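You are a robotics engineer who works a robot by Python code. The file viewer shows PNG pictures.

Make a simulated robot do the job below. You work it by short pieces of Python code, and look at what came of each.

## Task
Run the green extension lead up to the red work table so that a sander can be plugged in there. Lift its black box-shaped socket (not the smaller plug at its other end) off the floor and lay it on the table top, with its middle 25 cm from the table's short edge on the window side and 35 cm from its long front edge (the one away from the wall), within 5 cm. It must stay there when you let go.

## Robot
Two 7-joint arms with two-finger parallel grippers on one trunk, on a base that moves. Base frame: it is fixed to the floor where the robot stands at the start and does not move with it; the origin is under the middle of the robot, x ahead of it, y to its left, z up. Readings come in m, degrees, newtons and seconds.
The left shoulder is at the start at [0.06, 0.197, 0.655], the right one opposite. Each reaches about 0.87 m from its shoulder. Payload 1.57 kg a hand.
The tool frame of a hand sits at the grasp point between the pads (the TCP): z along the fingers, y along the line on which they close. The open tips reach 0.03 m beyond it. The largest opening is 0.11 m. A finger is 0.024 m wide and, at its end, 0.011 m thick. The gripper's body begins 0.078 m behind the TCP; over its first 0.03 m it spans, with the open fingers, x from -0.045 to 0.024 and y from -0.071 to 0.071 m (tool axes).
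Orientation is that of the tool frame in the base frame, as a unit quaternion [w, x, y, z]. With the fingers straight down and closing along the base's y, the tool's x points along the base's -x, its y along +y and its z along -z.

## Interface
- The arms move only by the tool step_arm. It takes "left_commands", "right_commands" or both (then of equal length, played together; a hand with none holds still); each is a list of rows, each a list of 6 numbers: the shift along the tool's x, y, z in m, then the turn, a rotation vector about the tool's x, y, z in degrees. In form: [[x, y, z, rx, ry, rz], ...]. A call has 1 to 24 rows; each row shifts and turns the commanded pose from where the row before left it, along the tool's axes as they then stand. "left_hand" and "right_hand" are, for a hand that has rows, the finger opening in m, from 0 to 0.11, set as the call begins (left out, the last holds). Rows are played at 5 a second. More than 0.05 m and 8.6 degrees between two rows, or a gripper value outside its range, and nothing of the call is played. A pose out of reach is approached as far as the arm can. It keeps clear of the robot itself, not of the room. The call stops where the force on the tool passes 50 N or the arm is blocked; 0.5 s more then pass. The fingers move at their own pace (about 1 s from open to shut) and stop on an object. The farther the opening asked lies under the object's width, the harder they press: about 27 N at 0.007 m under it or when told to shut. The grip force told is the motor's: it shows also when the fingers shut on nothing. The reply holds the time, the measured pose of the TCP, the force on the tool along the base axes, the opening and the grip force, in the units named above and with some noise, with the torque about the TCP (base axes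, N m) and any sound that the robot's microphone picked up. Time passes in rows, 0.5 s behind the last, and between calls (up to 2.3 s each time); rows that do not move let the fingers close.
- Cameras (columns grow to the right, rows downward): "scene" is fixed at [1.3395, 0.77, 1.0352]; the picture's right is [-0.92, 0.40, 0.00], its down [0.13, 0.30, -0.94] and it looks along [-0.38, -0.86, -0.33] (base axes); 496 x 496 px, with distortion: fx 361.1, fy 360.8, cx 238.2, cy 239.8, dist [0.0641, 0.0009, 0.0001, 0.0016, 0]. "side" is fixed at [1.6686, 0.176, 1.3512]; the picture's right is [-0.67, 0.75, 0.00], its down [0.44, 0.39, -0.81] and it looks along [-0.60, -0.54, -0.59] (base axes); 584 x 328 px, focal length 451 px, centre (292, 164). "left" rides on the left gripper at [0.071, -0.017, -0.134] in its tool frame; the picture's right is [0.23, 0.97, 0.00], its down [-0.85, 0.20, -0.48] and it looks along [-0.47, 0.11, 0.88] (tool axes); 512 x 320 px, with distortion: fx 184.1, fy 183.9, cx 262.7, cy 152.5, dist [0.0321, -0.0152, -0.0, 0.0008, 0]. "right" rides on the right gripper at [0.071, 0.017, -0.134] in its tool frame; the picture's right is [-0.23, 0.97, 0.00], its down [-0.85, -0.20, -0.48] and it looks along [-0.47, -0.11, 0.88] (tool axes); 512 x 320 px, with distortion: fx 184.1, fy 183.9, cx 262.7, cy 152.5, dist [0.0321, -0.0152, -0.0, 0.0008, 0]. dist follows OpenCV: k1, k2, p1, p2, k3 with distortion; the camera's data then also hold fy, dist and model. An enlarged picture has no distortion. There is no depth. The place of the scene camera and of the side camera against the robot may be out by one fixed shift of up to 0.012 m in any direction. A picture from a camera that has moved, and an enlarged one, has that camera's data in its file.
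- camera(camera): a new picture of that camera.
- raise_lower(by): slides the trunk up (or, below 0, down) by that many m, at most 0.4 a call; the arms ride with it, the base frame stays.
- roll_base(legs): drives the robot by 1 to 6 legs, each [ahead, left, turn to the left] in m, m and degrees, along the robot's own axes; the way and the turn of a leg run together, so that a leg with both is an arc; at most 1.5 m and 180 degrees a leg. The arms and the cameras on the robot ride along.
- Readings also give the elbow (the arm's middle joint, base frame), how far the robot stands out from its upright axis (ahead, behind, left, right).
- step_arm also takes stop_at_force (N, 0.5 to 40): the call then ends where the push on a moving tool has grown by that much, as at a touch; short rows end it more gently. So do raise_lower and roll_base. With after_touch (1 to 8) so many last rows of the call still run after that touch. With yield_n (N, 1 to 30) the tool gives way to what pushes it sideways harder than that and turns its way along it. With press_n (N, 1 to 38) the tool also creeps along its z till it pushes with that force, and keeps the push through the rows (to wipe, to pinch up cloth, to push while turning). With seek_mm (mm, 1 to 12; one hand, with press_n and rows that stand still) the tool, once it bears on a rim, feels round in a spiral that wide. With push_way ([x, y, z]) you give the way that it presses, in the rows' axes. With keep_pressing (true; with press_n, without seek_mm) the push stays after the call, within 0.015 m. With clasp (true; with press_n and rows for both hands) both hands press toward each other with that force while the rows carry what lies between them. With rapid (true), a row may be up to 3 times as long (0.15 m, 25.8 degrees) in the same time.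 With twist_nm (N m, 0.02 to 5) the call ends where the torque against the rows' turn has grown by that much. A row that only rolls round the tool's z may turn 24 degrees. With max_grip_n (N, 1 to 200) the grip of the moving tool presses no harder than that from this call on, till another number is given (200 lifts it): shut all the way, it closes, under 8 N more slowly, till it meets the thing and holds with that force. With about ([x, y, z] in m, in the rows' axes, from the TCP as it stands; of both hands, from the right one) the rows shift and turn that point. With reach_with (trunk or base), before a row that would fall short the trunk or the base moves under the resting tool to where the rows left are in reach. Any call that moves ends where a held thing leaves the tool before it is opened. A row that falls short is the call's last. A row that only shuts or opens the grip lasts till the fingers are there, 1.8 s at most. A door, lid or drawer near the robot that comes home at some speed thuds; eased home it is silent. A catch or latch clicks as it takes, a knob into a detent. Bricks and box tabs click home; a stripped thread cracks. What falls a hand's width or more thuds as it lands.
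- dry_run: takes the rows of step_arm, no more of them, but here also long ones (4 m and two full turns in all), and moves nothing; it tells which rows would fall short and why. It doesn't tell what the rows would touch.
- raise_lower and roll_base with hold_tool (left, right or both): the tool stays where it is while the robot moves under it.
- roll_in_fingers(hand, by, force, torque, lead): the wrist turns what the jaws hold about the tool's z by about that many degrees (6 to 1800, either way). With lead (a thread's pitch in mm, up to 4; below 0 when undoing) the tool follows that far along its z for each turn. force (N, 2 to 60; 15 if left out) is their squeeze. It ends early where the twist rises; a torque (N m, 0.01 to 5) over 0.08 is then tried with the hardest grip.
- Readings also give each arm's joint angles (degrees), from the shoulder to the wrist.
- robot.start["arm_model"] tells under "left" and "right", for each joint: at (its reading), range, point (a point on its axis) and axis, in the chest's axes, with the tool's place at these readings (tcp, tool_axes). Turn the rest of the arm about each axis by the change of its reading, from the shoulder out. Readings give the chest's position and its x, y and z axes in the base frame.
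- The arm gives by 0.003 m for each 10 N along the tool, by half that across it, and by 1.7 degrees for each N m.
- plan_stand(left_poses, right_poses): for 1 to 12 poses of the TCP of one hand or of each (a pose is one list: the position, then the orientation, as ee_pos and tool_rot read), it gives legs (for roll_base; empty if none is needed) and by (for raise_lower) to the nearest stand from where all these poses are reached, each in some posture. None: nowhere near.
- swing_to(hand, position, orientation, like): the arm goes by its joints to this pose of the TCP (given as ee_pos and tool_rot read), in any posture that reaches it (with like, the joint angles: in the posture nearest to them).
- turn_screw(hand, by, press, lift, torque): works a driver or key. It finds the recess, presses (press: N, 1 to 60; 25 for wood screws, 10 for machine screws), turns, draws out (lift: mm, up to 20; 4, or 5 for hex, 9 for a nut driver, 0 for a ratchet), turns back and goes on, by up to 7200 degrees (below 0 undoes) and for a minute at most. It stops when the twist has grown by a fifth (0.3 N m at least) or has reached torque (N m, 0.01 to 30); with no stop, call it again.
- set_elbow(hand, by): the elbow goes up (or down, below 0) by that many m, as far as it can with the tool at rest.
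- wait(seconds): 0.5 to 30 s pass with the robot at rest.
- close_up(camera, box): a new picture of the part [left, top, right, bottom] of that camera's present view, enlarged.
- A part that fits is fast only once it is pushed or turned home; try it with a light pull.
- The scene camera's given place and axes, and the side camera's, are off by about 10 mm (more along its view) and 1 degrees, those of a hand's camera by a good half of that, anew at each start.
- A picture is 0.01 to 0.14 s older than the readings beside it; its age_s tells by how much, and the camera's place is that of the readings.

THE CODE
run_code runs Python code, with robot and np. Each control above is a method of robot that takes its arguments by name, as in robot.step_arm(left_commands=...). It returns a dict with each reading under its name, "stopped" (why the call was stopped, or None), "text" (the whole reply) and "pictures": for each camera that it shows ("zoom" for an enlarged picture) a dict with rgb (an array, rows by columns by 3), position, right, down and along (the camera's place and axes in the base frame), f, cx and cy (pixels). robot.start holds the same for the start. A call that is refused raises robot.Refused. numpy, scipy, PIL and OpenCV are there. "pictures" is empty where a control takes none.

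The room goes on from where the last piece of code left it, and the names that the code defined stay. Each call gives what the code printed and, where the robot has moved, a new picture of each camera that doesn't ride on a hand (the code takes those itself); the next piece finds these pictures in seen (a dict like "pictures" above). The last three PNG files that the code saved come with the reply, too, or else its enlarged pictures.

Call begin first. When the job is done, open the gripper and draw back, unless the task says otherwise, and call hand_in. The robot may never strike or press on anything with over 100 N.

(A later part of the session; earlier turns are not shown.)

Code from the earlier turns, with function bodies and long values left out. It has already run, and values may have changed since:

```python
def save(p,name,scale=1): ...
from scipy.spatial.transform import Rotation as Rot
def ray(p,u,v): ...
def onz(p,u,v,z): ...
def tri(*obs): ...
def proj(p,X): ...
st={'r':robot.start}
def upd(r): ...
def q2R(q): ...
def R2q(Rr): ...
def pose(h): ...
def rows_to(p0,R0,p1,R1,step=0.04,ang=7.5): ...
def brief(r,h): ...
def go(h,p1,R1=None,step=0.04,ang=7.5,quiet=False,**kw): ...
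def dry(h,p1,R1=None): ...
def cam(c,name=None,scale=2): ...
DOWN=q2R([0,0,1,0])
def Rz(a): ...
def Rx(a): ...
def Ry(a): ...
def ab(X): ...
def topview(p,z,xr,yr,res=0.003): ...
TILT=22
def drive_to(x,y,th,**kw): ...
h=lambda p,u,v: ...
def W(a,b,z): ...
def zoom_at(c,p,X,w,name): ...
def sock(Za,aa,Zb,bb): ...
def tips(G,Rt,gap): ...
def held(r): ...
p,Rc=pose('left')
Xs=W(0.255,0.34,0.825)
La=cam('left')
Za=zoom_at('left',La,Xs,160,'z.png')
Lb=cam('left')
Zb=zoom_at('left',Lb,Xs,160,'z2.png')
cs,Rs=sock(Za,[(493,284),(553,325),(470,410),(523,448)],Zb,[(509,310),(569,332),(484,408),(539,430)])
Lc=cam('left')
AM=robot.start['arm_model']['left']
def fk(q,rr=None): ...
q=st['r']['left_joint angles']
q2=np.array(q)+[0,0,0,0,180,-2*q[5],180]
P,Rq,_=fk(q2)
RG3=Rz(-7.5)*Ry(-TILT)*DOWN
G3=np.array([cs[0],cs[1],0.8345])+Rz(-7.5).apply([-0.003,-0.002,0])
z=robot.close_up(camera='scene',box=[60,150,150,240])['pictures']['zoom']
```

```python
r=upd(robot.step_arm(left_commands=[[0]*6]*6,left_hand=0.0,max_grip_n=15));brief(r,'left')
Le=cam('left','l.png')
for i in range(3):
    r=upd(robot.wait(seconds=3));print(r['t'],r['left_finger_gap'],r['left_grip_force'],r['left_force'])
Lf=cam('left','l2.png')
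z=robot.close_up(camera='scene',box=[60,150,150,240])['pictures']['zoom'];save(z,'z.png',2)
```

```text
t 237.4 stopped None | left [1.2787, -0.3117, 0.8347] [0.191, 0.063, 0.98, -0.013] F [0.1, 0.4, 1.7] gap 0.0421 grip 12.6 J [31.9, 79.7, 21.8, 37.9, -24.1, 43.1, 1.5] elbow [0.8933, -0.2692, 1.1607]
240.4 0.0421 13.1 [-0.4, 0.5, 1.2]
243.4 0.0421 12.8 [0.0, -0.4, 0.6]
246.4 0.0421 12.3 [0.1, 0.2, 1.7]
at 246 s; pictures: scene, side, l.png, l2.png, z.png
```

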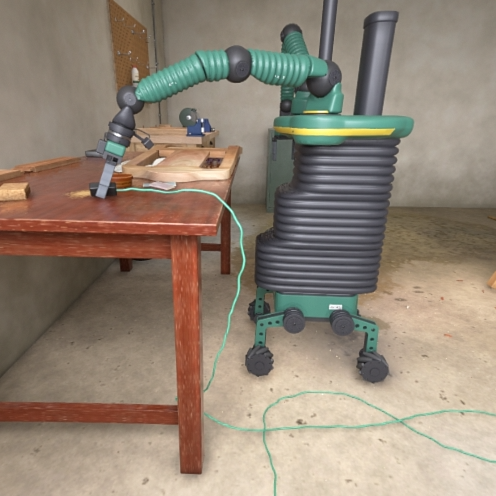

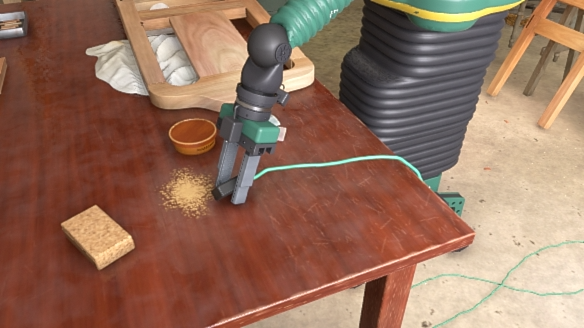

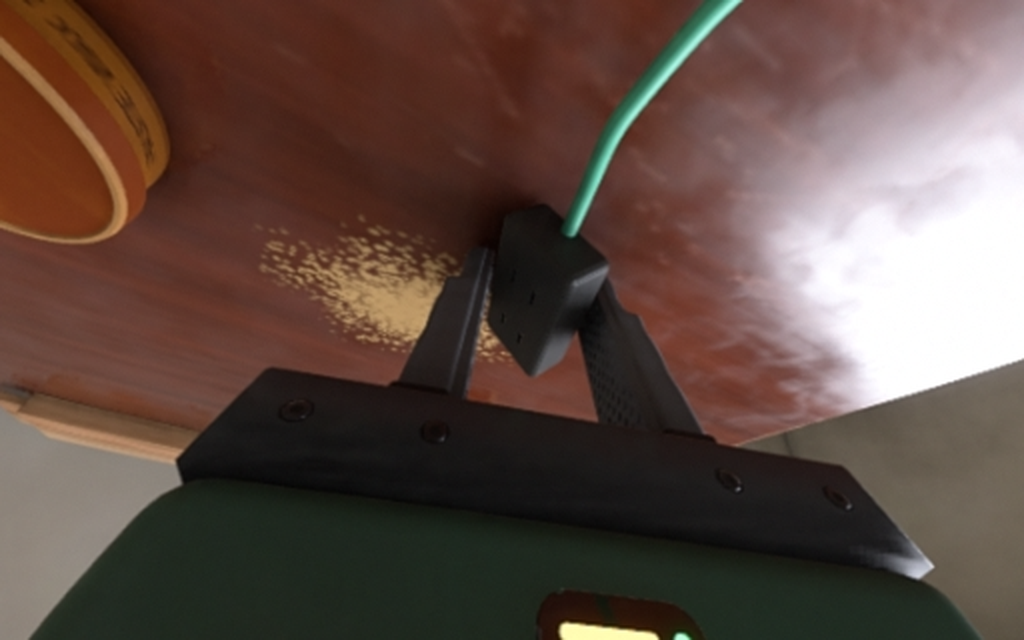

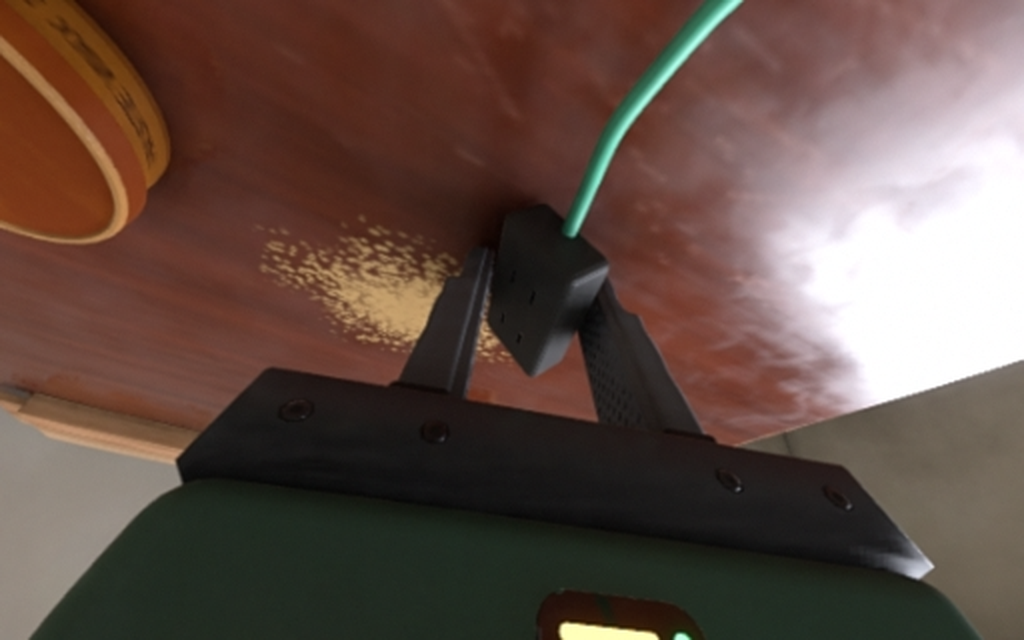

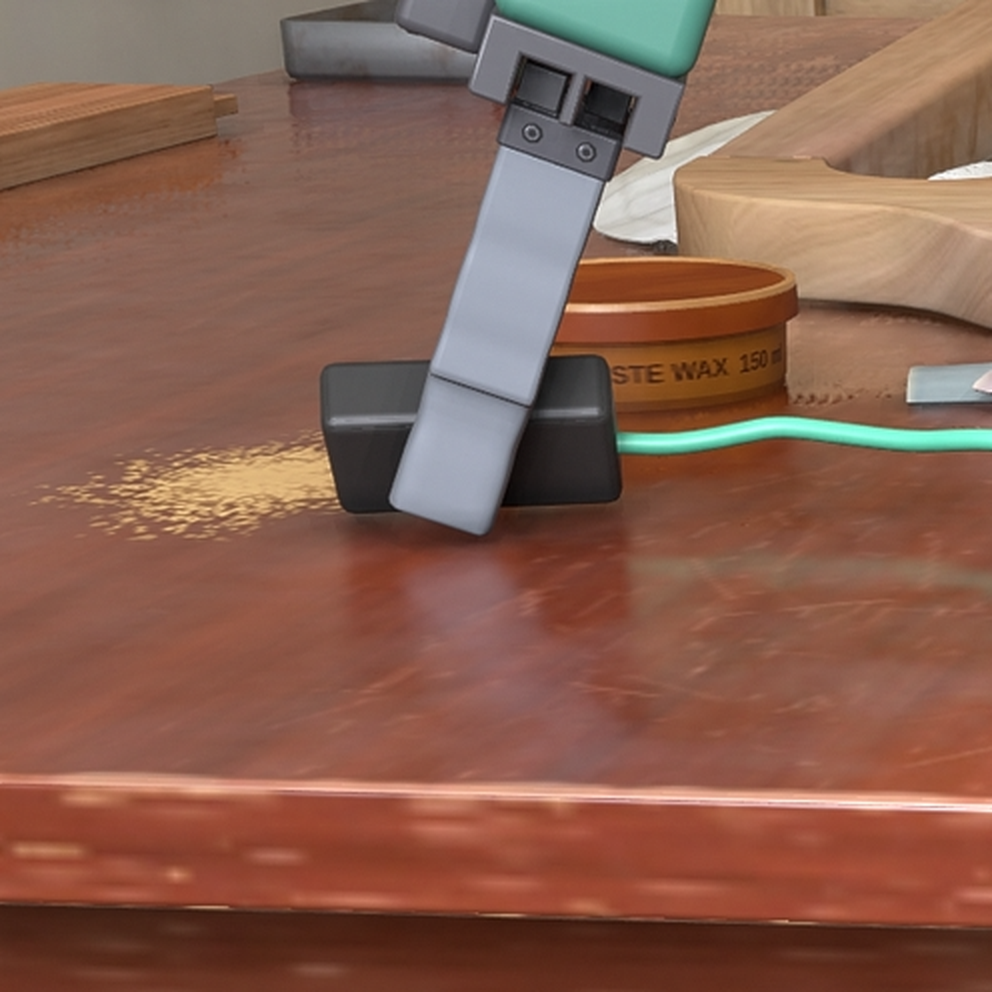

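```python
def held2(r): return abs(r['left_finger_gap']-0.0421)<0.0012 and r['left_grip_force']>8 and not r['stopped']
p,Rc=pose('left')
r=go('left',p+[0,0,0.005],Rc,step=0.002)
r=upd(robot.wait(seconds=3));brief(r,'left')
if held2(r):
    r=upd(robot.step_arm(left_commands=[[0,0.006,0,0,0,4],[0,-0.012,0,0,0,-8],[0,0.012,0,0,0,8],[0,-0.006,0,0,0,-4],[0]*6]));brief(r,'left')
    r=upd(robot.wait(seconds=3));brief(r,'left')
Lf=cam('left','l.png')
from scipy.optimize import least_squares
rr=dict(st['r']);rr['chest position']=[rr['chest position'][0],rr['chest position'][1],1.47]
def ik_aligned(P,j6=5,swv=None):
    def f(x):
        q=[x[0],x[1],x[2],x[3],-60,j6,x[4]];p,R_,pts=fk(q,rr);zt=R_.apply([0,0,1]);xt=R_.apply([1,0,0])
        return np.r_[100*(p-P),zt[:2],0.05*(np.degrees(np.arctan2(-xt[1],-xt[0]))+15)]
    s=least_squares(f,[60,60,20,110,0],bounds=([-125,-15,-140,5,-170],[125,150,140,143,170]));return s.x,np.degrees(np.arccos(-fk([*s.x[:4],-60,j6,s.x[4]],rr)[1].apply([0,0,1])[2]))
for a,b,z in [(0.25,0.05,1.15),(0.25,0.08,1.1),(0.27,0.03,1.08),(0.25,0.1,1.15),(0.25,0.1,1.05)]:
    print(a,b,z,ik_aligned(W(a,b,z)))
```

```text
t 247.3 stopped None | left [1.2786, -0.3123, 0.8377] [0.189, 0.063, 0.98, -0.013] F [0.5, -0.7, -0.5] gap 0.0421 grip 13.4 J [32.1, 79.0, 21.8, 38.5, -24.0, 43.3, 1.5] elbow [0.8935, -0.2682, 1.1662]
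t 250.3 stopped None | left [1.2786, -0.3123, 0.8375] [0.189, 0.063, 0.98, -0.013] F [-0.7, 0.1, -0.4] gap 0.0425 grip 13.1 J [32.1, 79.0, 21.8, 38.5, -24.0, 43.2, 1.6] elbow [0.8935, -0.2682, 1.1662]
t 251.6 stopped None | left [1.2769, -0.3123, 0.8372] [0.192, 0.065, 0.979, -0.015] F [0.4, 0.5, -0.7] gap 0.0425 grip 12.5 J [32.4, 77.9, 21.3, 41.0, -23.8, 41.6, 1.8] elbow [0.8919, -0.2668, 1.1711]
t 254.6 stopped None | left [1.2769, -0.3121, 0.8374] [0.192, 0.065, 0.979, -0.015] F [-0.9, 0.4, 0.3] gap 0.0425 grip 12.5 J [32.4, 77.9, 21.3, 41.0, -23.8, 41.6, 1.8] elbow [0.8924, -0.2697, 1.1722]
0.25 0.05 1.15 (array([ 44.6081,  45.4313,   6.7033, 115.9492,  30.6494]), np.float64(16.260867344070455))
0.25 0.08 1.1 (array([ 41.5484,  55.785 ,   5.9157, 106.3128,  32.2377]), np.float64(15.497246364407651))
0.27 0.03 1.08 (array([ 43.2681,  56.3605,   5.5829, 111.5671,  30.2986]), np.float64(9.664654312926444))
0.25 0.1 1.15 (array([ 40.7176,  48.4356,   6.6118, 109.4758,  34.2234]), np.float64(19.71733756345542))
0.25 0.1 1.05 (array([39.7111, 65.4309,  5.5146, 97.1082, 32.9825]), np.float64(15.021525946438608))
at 255 s; pictures: scene, side, l.png
```

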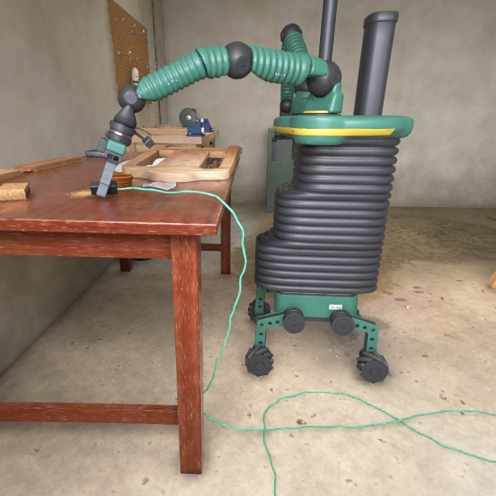

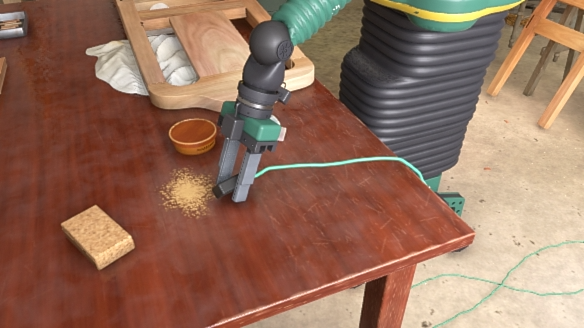

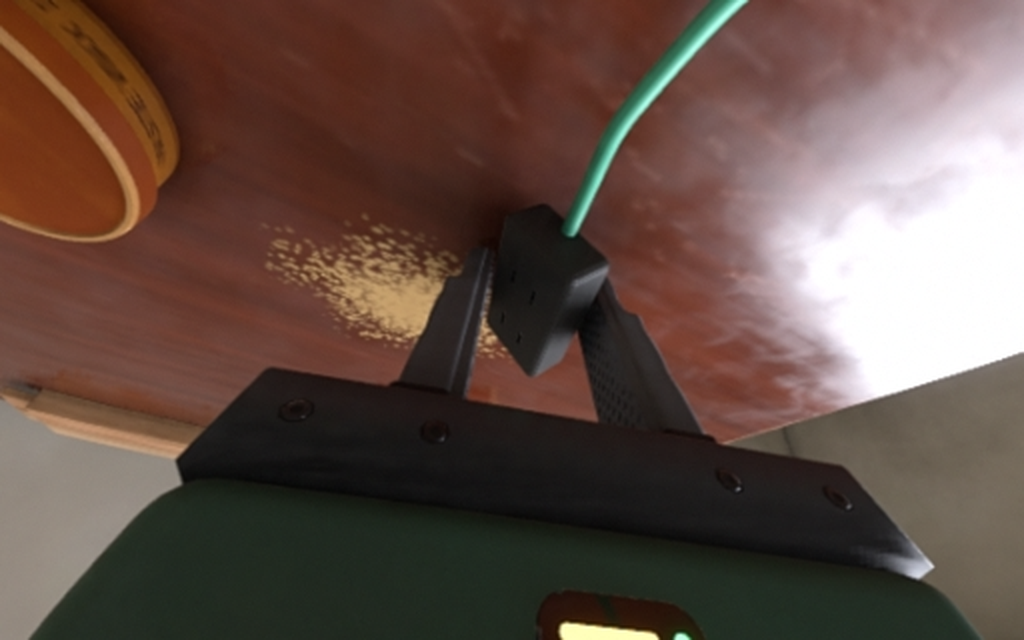

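```python
r=go('left',W(0.25,0.31,0.87),Rz(-12)*Ry(-22)*DOWN,step=0.008,ang=2)
if held2(r): r=go('left',W(0.25,0.22,0.93),Rz(-22)*Ry(-22)*DOWN,step=0.012,ang=2)
if held2(r): r=upd(robot.raise_lower(by=0.2));brief(r,'left')
if held2(r): r=go('left',W(0.25,0.14,1.03),Rz(-25)*Ry(-22)*DOWN,step=0.012,ang=2)
if held2(r): r=upd(robot.raise_lower(by=0.12));brief(r,'left')
if held2(r): r=go('left',W(0.25,0.07,1.14),Rz(-25)*Ry(-20)*DOWN,step=0.012,ang=2);print(r['chest position'])
Lf=cam('left','l.png')
```

```text
t 256.2 stopped None | left [1.2518, -0.2992, 0.869] [0.186, 0.101, 0.977, -0.018] F [0.2, 0.2, -0.1] gap 0.0425 grip 13.1 J [37.1, 68.3, 22.8, 55.2, -23.8, 38.8, -2.0] elbow [0.881, -0.2443, 1.2224]
t 258.5 stopped None | left [1.1734, -0.262, 0.93] [0.191, 0.187, 0.963, -0.04] F [-1.0, 0.5, -0.5] gap 0.0425 grip 12.6 J [54.1, 50.6, 32.3, 84.0, -23.3, 32.4, -14.7] elbow [0.8204, -0.1826, 1.3122]
t 261.4 stopped None | left [1.1733, -0.2616, 1.1304] [0.187, 0.187, 0.964, -0.035] F [-0.4, -0.4, 0.0] gap 0.0424 grip 16.5 J [54.3, 50.5, 33.1, 83.8, -25.3, 33.2, -13.0] elbow [0.8178, -0.1813, 1.5097]
t 264.4 stopped None | left [1.1009, -0.2288, 1.0297] [0.191, 0.214, 0.957, -0.046] F [0.0, 0.8, -0.8] gap 0.0424 grip 15.4 J [61.2, 54.6, 28.8, 100.4, -29.5, 14.1, -18.3] elbow [0.812, -0.1438, 1.4905]
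t 266.3 stopped None | left [1.1001, -0.2285, 1.1505] [0.191, 0.214, 0.957, -0.046] F [-0.6, 0.2, -0.8] gap 0.0424 grip 15.8 J [61.1, 54.7, 28.6, 100.4, -29.0, 13.9, -18.8] elbow [0.8135, -0.1472, 1.6107]
t 268.1 stopped None | left [1.0374, -0.1978, 1.1395] [0.168, 0.211, 0.962, -0.037] F [-1.1, -0.3, -0.3] gap 0.0424 grip 15.3 J [65.6, 50.5, 25.6, 111.4, -30.2, 9.0, -20.2] elbow [0.7918, -0.1359, 1.6302]
[0.4445, -0.4406, 1.4551]
at 268 s; pictures: scene, side, l.png
```

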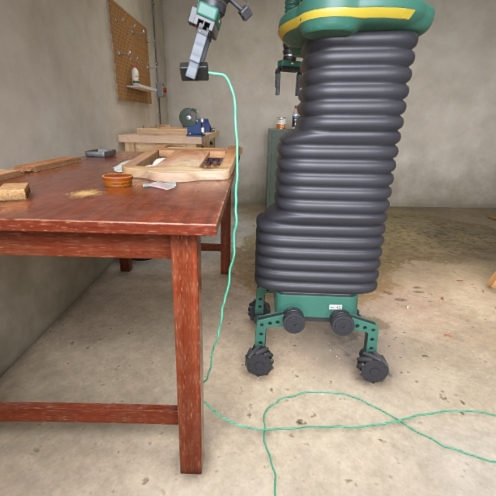

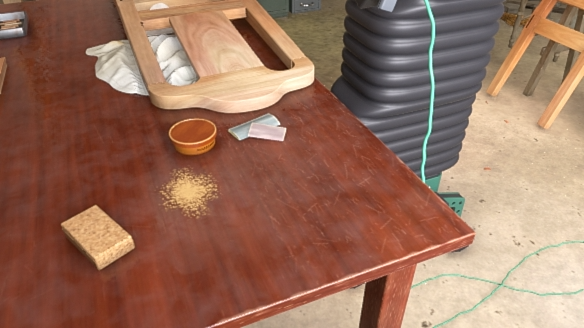

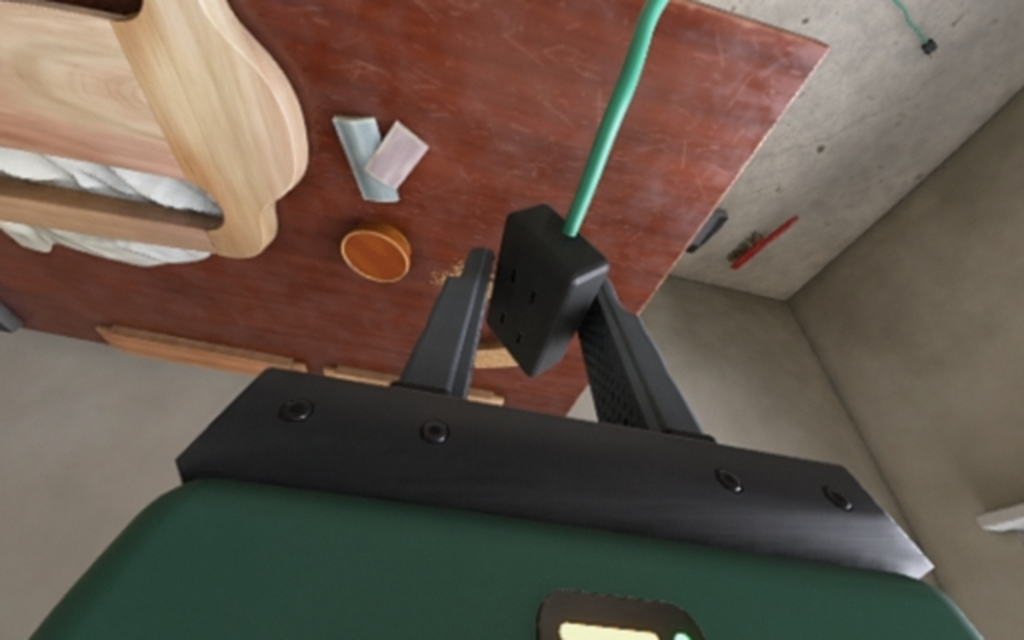

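```python
q0=np.array(st['r']['left_joint angles']);dq=np.array([0,0,0,0,180,-2*q0[5],180])
def swing(t):
    q=q0+t*dq;P,Rq,_=fk(q)
    r=upd(robot.swing_to(hand='left',position=[float(x) for x in P],orientation=R2q(Rq),like=[float(x) for x in q]));brief(r,'left');return r
for t in (0.11,0.22,0.33,0.44):
    r=swing(t)
    if not held2(r): break
Lf=cam('left','l.png')
```

```text
t 269.3 stopped None | left [1.0454, -0.208, 1.1452] [0.16, -0.126, 0.972, -0.116] F [0.1, 0.7, -0.2] gap 0.0422 grip 15.6 J [66.0, 50.5, 26.0, 111.2, -10.9, 7.4, 0.0] elbow [0.7933, -0.1338, 1.6279]
t 270.4 stopped None | left [1.0577, -0.2138, 1.1509] [0.13, -0.443, 0.868, -0.183] F [-0.2, -0.3, -1.4] gap 0.0421 grip 15.4 J [66.0, 50.5, 26.1, 111.5, 8.5, 4.9, 20.1] elbow [0.7933, -0.1338, 1.6279]
t 271.6 stopped None | left [1.0639, -0.2113, 1.1551] [-0.076, 0.71, -0.662, 0.227] F [0.4, 0.6, -1.2] gap 0.0421 grip 15.0 J [65.8, 50.1, 25.7, 111.6, 28.2, 3.2, 40.3] elbow [0.7915, -0.136, 1.6317]
t 272.7 stopped None | left [1.0717, -0.2025, 1.1568] [-0.008, 0.893, -0.379, 0.245] F [0.3, -0.6, -0.7] gap 0.0421 grip 15.5 J [65.6, 49.9, 25.1, 111.5, 47.9, 1.9, 60.2] elbow [0.7904, -0.1383, 1.632]
at 273 s; pictures: scene, side, l.png
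```

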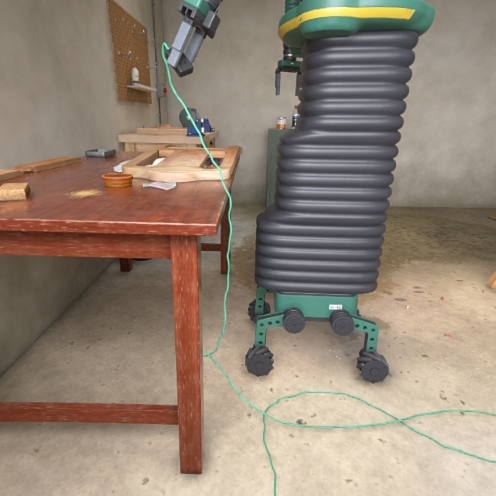

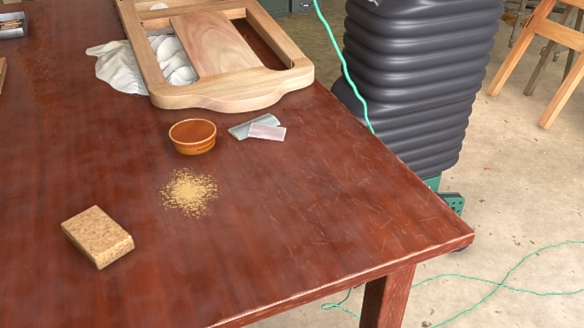

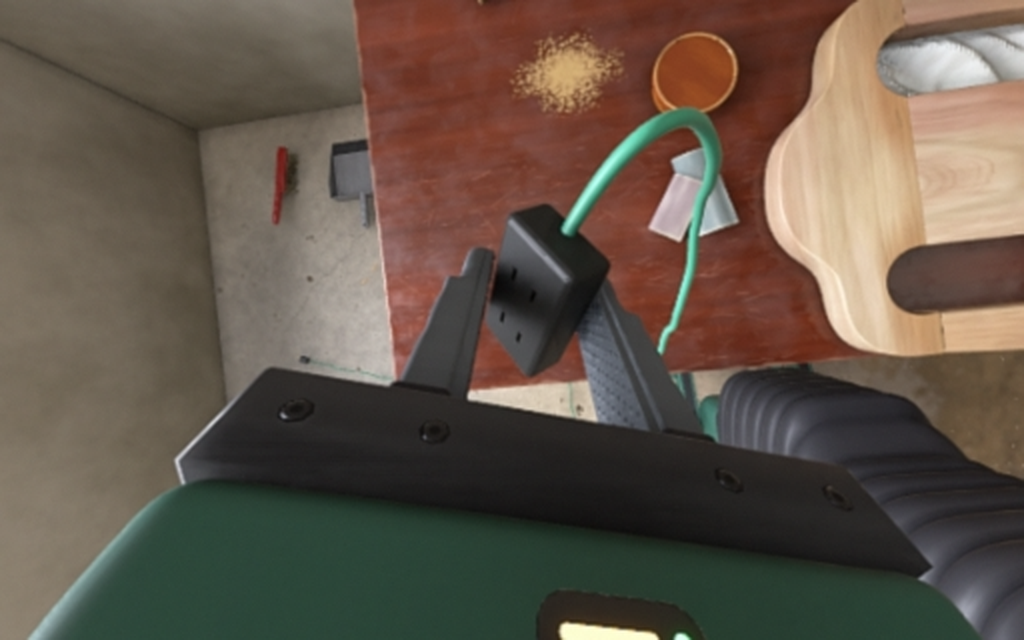

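```python
for t in (0.55,0.66,0.77,0.88,1.0):
    r=swing(t)
    if not held2(r): break
    if t==0.77: Sa=cam('scene','s.png')
r=upd(robot.wait(seconds=1.5))
Lf=cam('left','l.png')
z=robot.close_up(camera='scene',box=[150,300,346,496])['pictures']['zoom'];save(z,'z3.png',2)
```

```text
t 275.5 stopped None | left [1.0703, -0.1951, 1.1572] [0.054, 0.969, -0.049, 0.237] F [-0.3, 0.0, -1.3] gap 0.0421 grip 15.2 J [66.8, 50.3, 26.8, 112.0, 67.5, -1.7, 79.6] elbow [0.7898, -0.1306, 1.6299]
t 276.6 stopped None | left [1.0673, -0.1898, 1.1495] [0.115, 0.931, 0.286, 0.197] F [-0.3, 0.3, -1.1] gap 0.0421 grip 15.0 J [66.7, 50.6, 26.9, 111.6, 88.6, -3.8, 98.1] elbow [0.789, -0.131, 1.6296]
t 277.8 stopped None | left [1.0582, -0.1853, 1.1464] [0.16, 0.781, 0.589, 0.133] F [-0.1, 0.5, -1.2] gap 0.0424 grip 15.3 J [66.0, 50.8, 25.8, 111.3, 109.2, -4.9, 117.6] elbow [0.793, -0.1331, 1.631]
t 279.9 stopped None | left [1.0481, -0.1875, 1.146] [0.178, 0.544, 0.818, 0.057] F [-0.1, -0.1, -0.8] gap 0.0424 grip 15.6 J [66.1, 50.2, 26.2, 111.5, 127.9, -7.3, 138.2] elbow [0.7913, -0.1358, 1.6325]
t 281.1 stopped None | left [1.0366, -0.1975, 1.1424] [0.169, 0.21, 0.962, -0.039] F [0.6, 0.1, -0.2] gap 0.042 grip 14.8 J [67.0, 50.4, 26.8, 111.6, 148.6, -9.5, 160.3] elbow [0.7876, -0.1287, 1.6338]
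at 283 s; pictures: scene, side, s.png, l.png, z3.png
```

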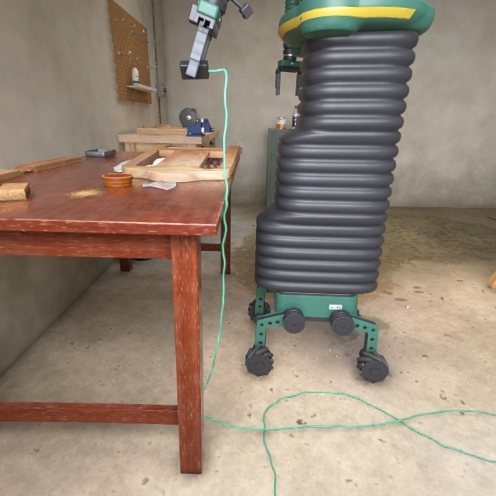

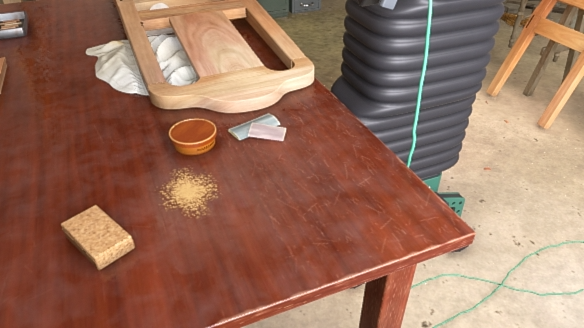

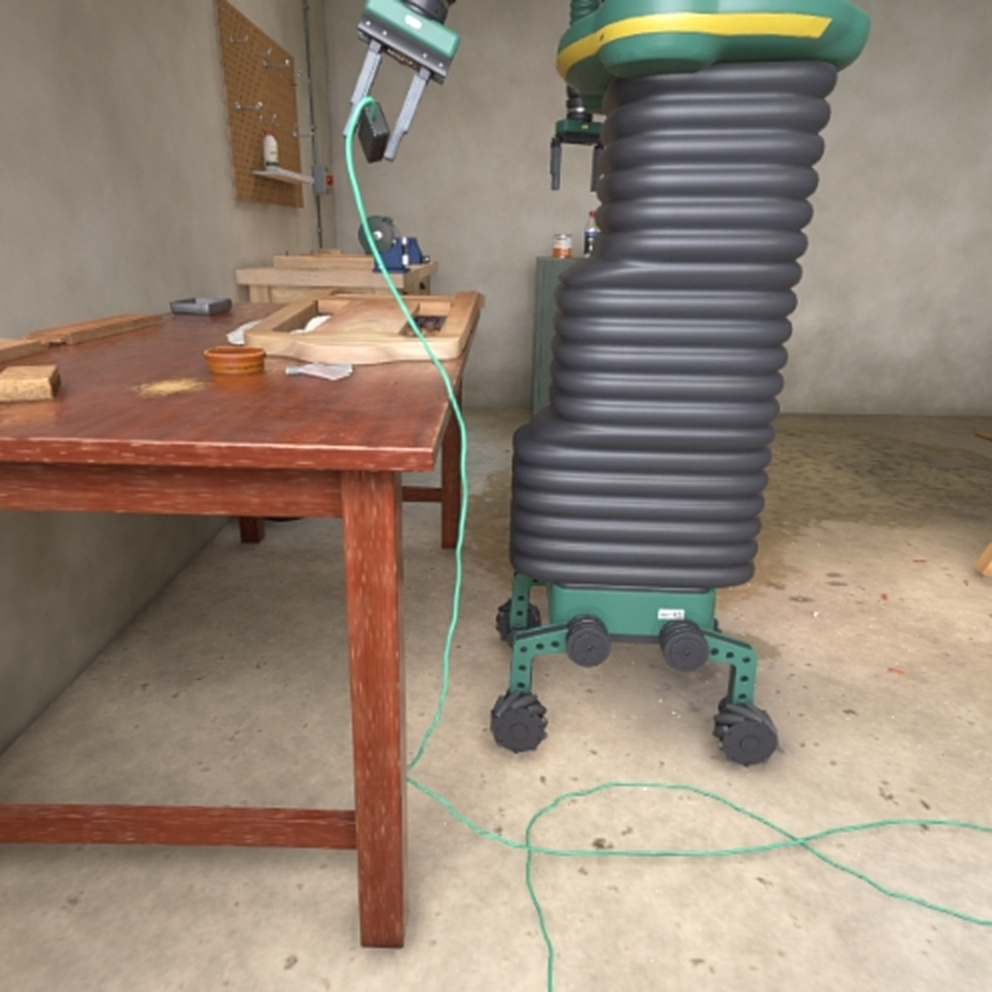

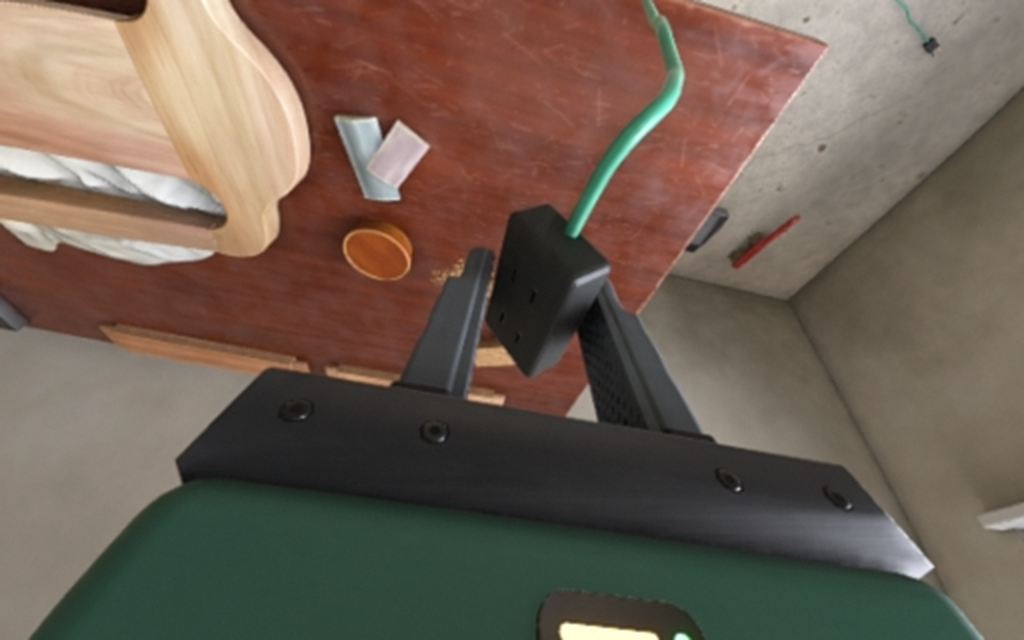

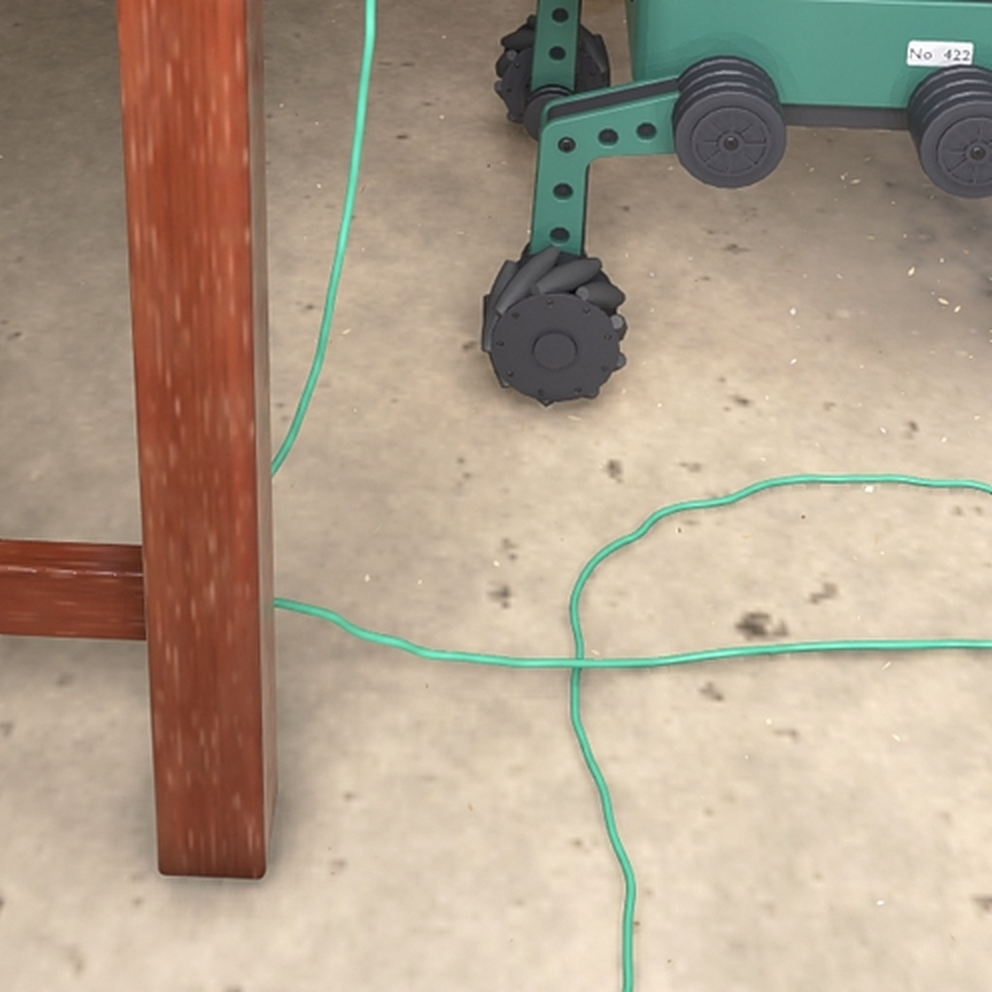

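```python
RP3=Rz(-20)*Ry(-22)*DOWN
dry('left',W(0.25,0.33,1.17),RP3)
r=go('left',W(0.25,0.33,1.17),RP3,step=0.012,ang=2)
if held2(r): r=upd(robot.raise_lower(by=-0.29));brief(r,'left')
dry('left',W(0.248,0.35,0.835),RP3)
Lf=cam('left','l.png')
z=robot.close_up(camera='scene',box=[60,120,260,320])['pictures']['zoom'];save(z,'z2.png',2)
```

```text
every row is in reach
t 287.6 stopped None | left [1.2723, -0.3066, 1.1723] [0.187, 0.168, 0.967, -0.033] F [0.1, 0.1, -1.1] gap 0.0419 grip 15.3 J [37.9, 77.7, 31.6, 41.5, 151.2, -45.4, 167.7] elbow [0.8917, -0.2426, 1.4929]
t 291.7 stopped None | left [1.2727, -0.3078, 0.882] [0.187, 0.169, 0.967, -0.031] F [0.4, 0.9, 0.2] gap 0.0419 grip 14.5 J [38.2, 78.5, 33.1, 40.6, 149.3, -45.9, 168.1] elbow [0.8919, -0.2419, 1.1999]
left hand would fall short: row 1 (row 1: the arm is stretched; short by 0.009 m and 0.0 degrees; the last pose is in reach with the trunk moved by -0.05 m; with reach_with the robot looks for a place from which the rows are in reach)
at 292 s; pictures: scene, side, l.png, z2.png
```

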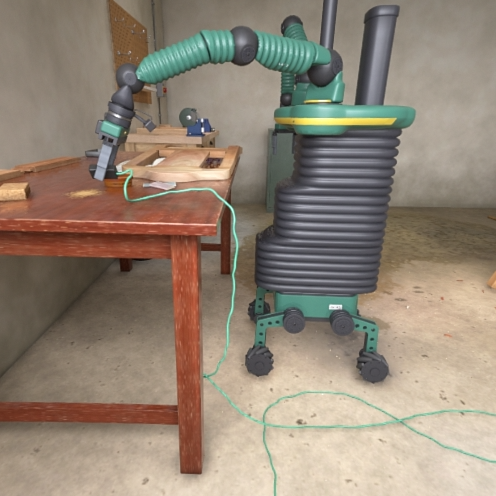

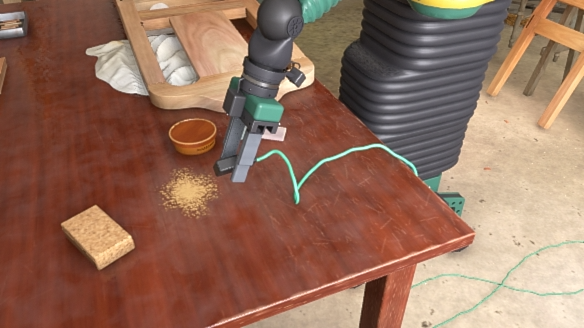

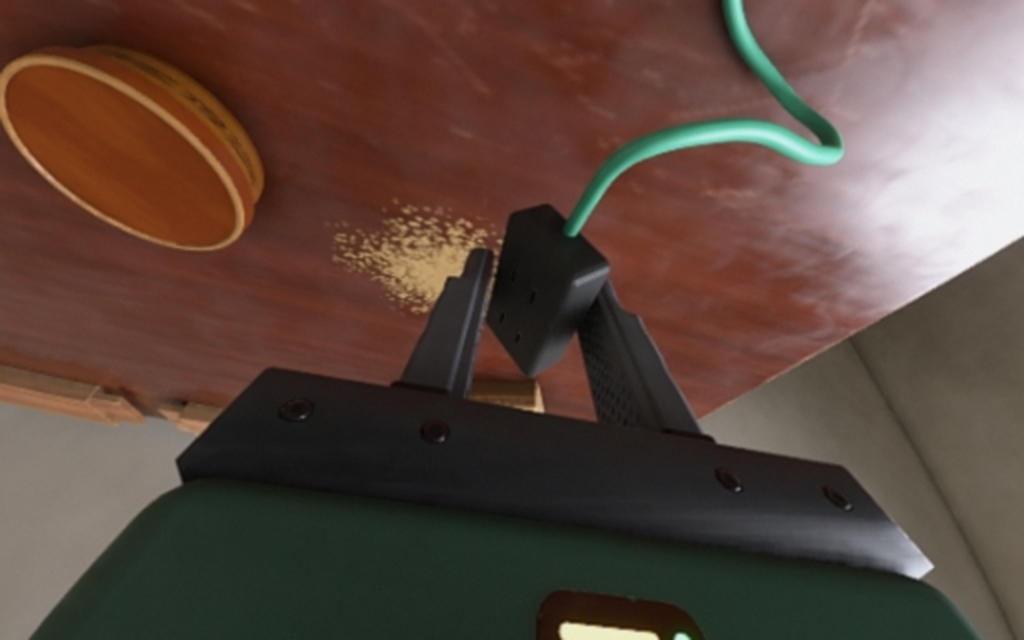

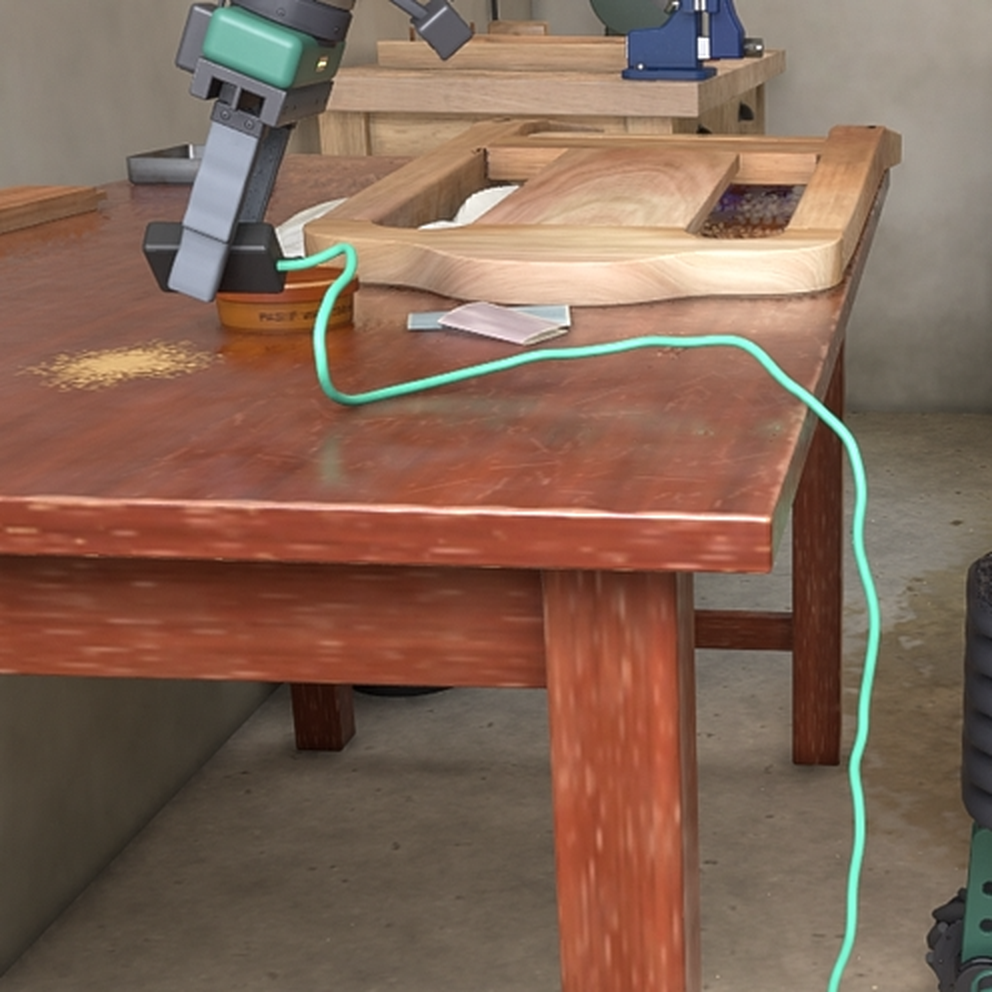

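```python
r=upd(robot.raise_lower(by=-0.037));brief(r,'left')
Lf=cam('left','l.png')
z=robot.close_up(camera='side',box=[180,110,460,267])['pictures']['zoom'];save(z,'z.png',2)
z=robot.close_up(camera='scene',box=[60,120,260,320])['pictures']['zoom'];save(z,'z2.png',2)
print(r['chest position'],r['stands out'],r['robot x, y, heading'],ab(r['robot x, y, heading']))
```

```text
t 292.8 stopped None | left [1.2716, -0.3066, 0.845] [0.186, 0.168, 0.968, -0.031] F [-0.6, 0.5, -0.1] gap 0.0415 grip 14.7 J [38.4, 78.3, 33.4, 41.1, 148.9, -45.8, 168.5] elbow [0.8909, -0.2424, 1.1672]
[0.4442, -0.4405, 1.1306] [0.712, 0.324, 0.537, 0.568] [0.4433, -0.4395, -26.1] [ 0.7185 -0.3662]
at 293 s; pictures: scene, side, l.png, z.png, z2.png
```

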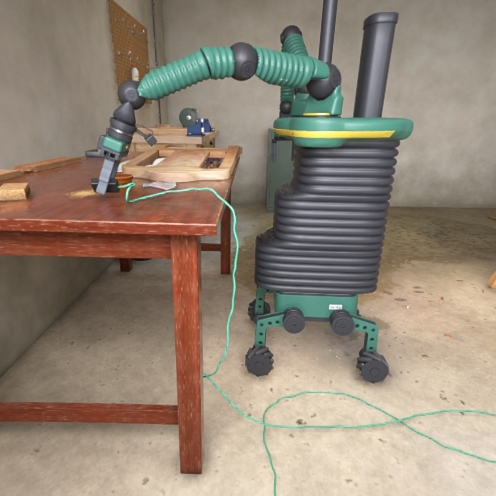

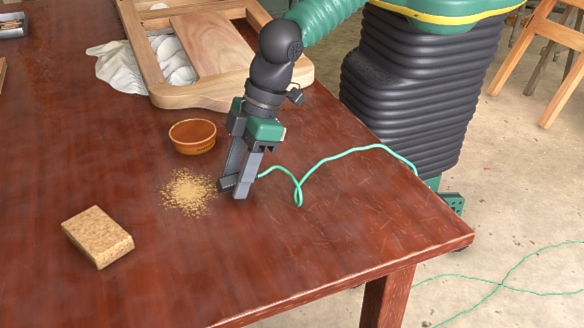

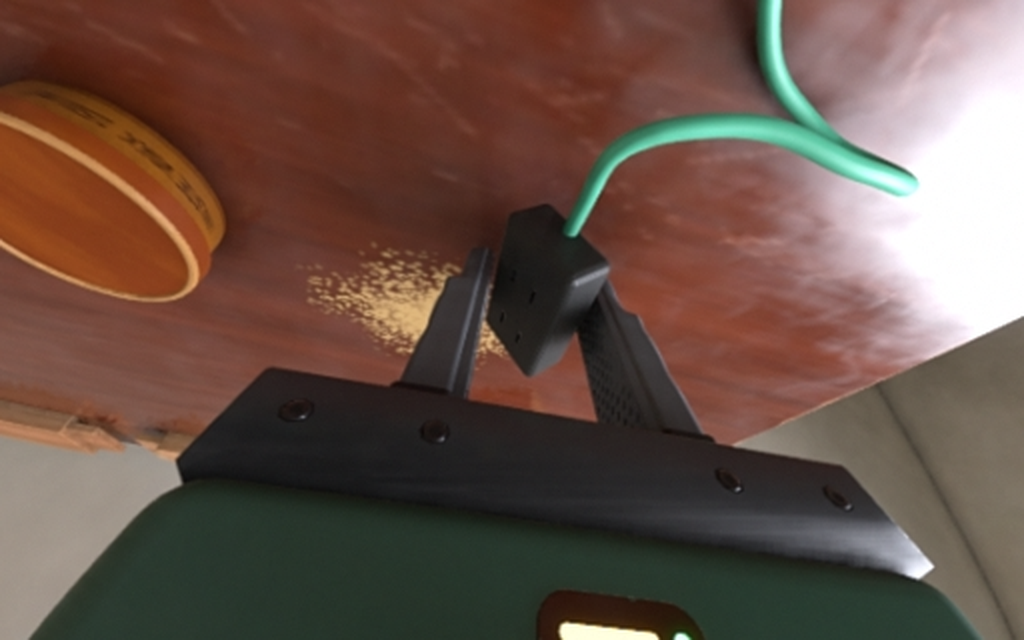

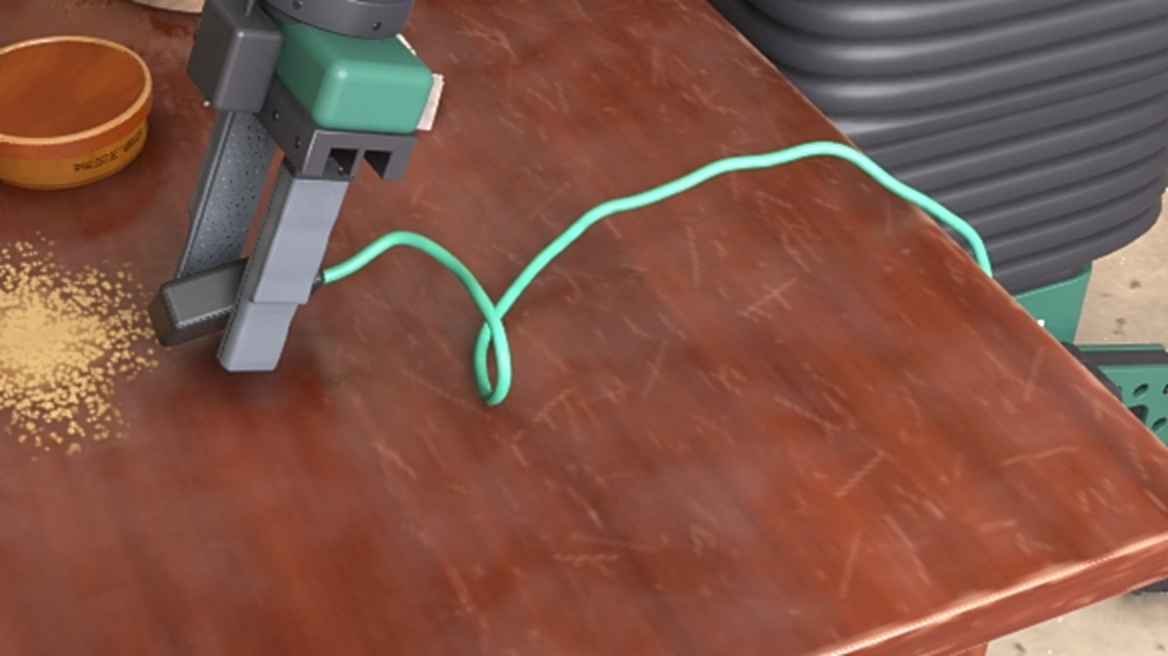

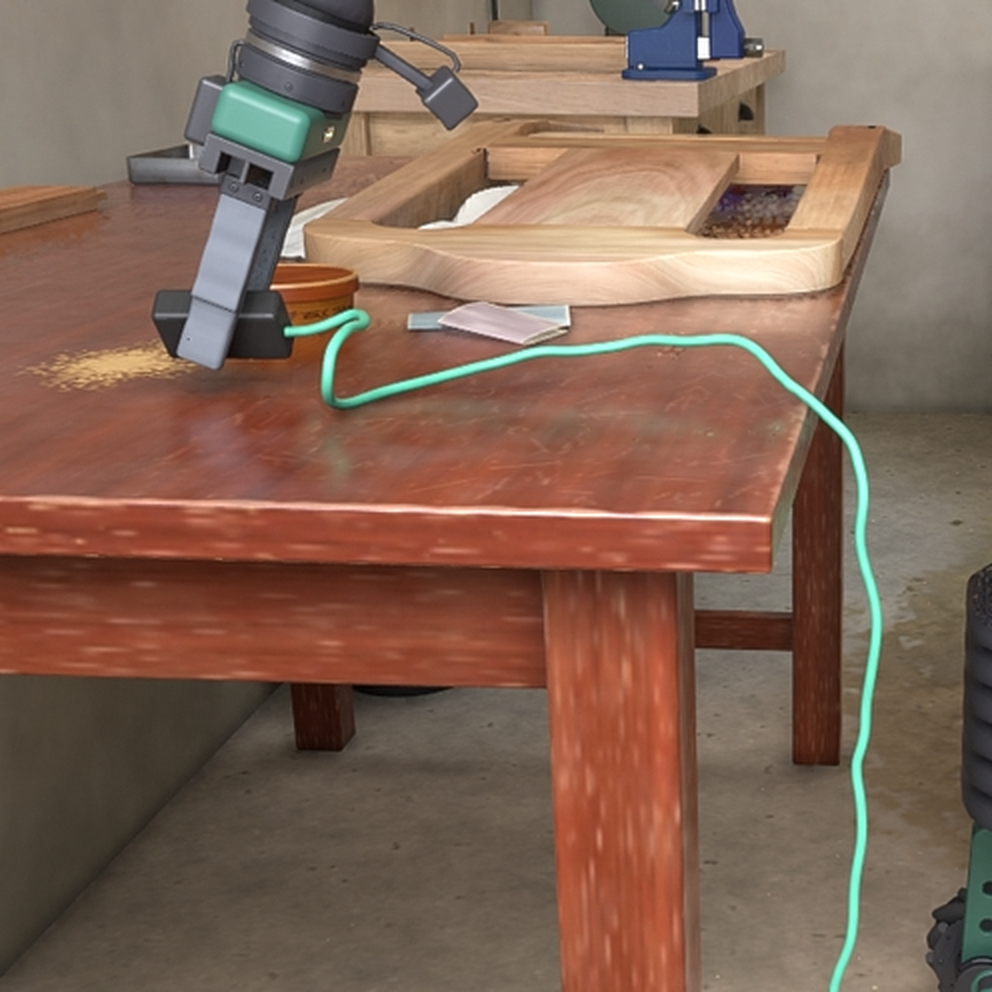

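```python
def held2(r): return 0.039<r['left_finger_gap']<0.0435 and r['left_grip_force']>8 and not r['stopped']
RP3=Rz(-22)*Ry(-22)*DOWN
r=upd(robot.raise_lower(by=0.28));brief(r,'left')
if held2(r): r=go('left',W(0.25,0.18,1.17),RP3,step=0.012,ang=2)
if held2(r): r=go('left',W(0.25,0.06,1.15),RP3,step=0.012,ang=2)
if held2(r): r=go('left',W(0.25,0.06,1.11),RP3,step=0.012,ang=2)
Sa=cam('scene','s.png')
if held2(r): r=go('left',W(0.25,0.17,1.08),RP3,step=0.012,ang=2)
Lf=cam('left','l.png')
```

```text
t 297.0 stopped None | left [1.2729, -0.3068, 1.1229] [0.187, 0.168, 0.967, -0.032] F [0.2, 0.3, -1.0] gap 0.0414 grip 14.6 J [38.3, 78.1, 33.0, 41.0, 149.5, -45.8, 168.1] elbow [0.8925, -0.2408, 1.4399]
t 300.5 stopped None | left [1.1344, -0.2439, 1.1713] [0.187, 0.189, 0.963, -0.038] F [-0.7, 0.4, -1.0] gap 0.0414 grip 14.7 J [60.4, 49.9, 34.8, 94.5, 149.0, -25.5, 169.7] elbow [0.8083, -0.1578, 1.5857]
t 303.1 stopped None | left [1.027, -0.1957, 1.1499] [0.189, 0.184, 0.964, -0.036] F [-0.2, 0.6, -1.4] gap 0.0414 grip 14.6 J [74.4, 42.0, 34.2, 117.6, 147.1, -11.5, 165.1] elbow [0.7504, -0.1304, 1.6205]
t 304.3 stopped None | left [1.0281, -0.1937, 1.1077] [0.187, 0.188, 0.963, -0.038] F [-0.1, -0.5, -1.9] gap 0.0414 grip 13.8 J [70.0, 47.4, 28.1, 115.9, 145.0, -6.4, 165.3] elbow [0.7748, -0.1267, 1.5987]
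t 307.0 stopped None | left [1.1266, -0.2409, 1.0796] [0.186, 0.19, 0.963, -0.036] F [-0.9, -0.2, -0.2] gap 0.0414 grip 14.7 J [54.8, 59.2, 25.5, 93.5, 147.7, -14.5, 169.6] elbow [0.8376, -0.165, 1.5388]
at 307 s; pictures: scene, side, s.png, l.png
```

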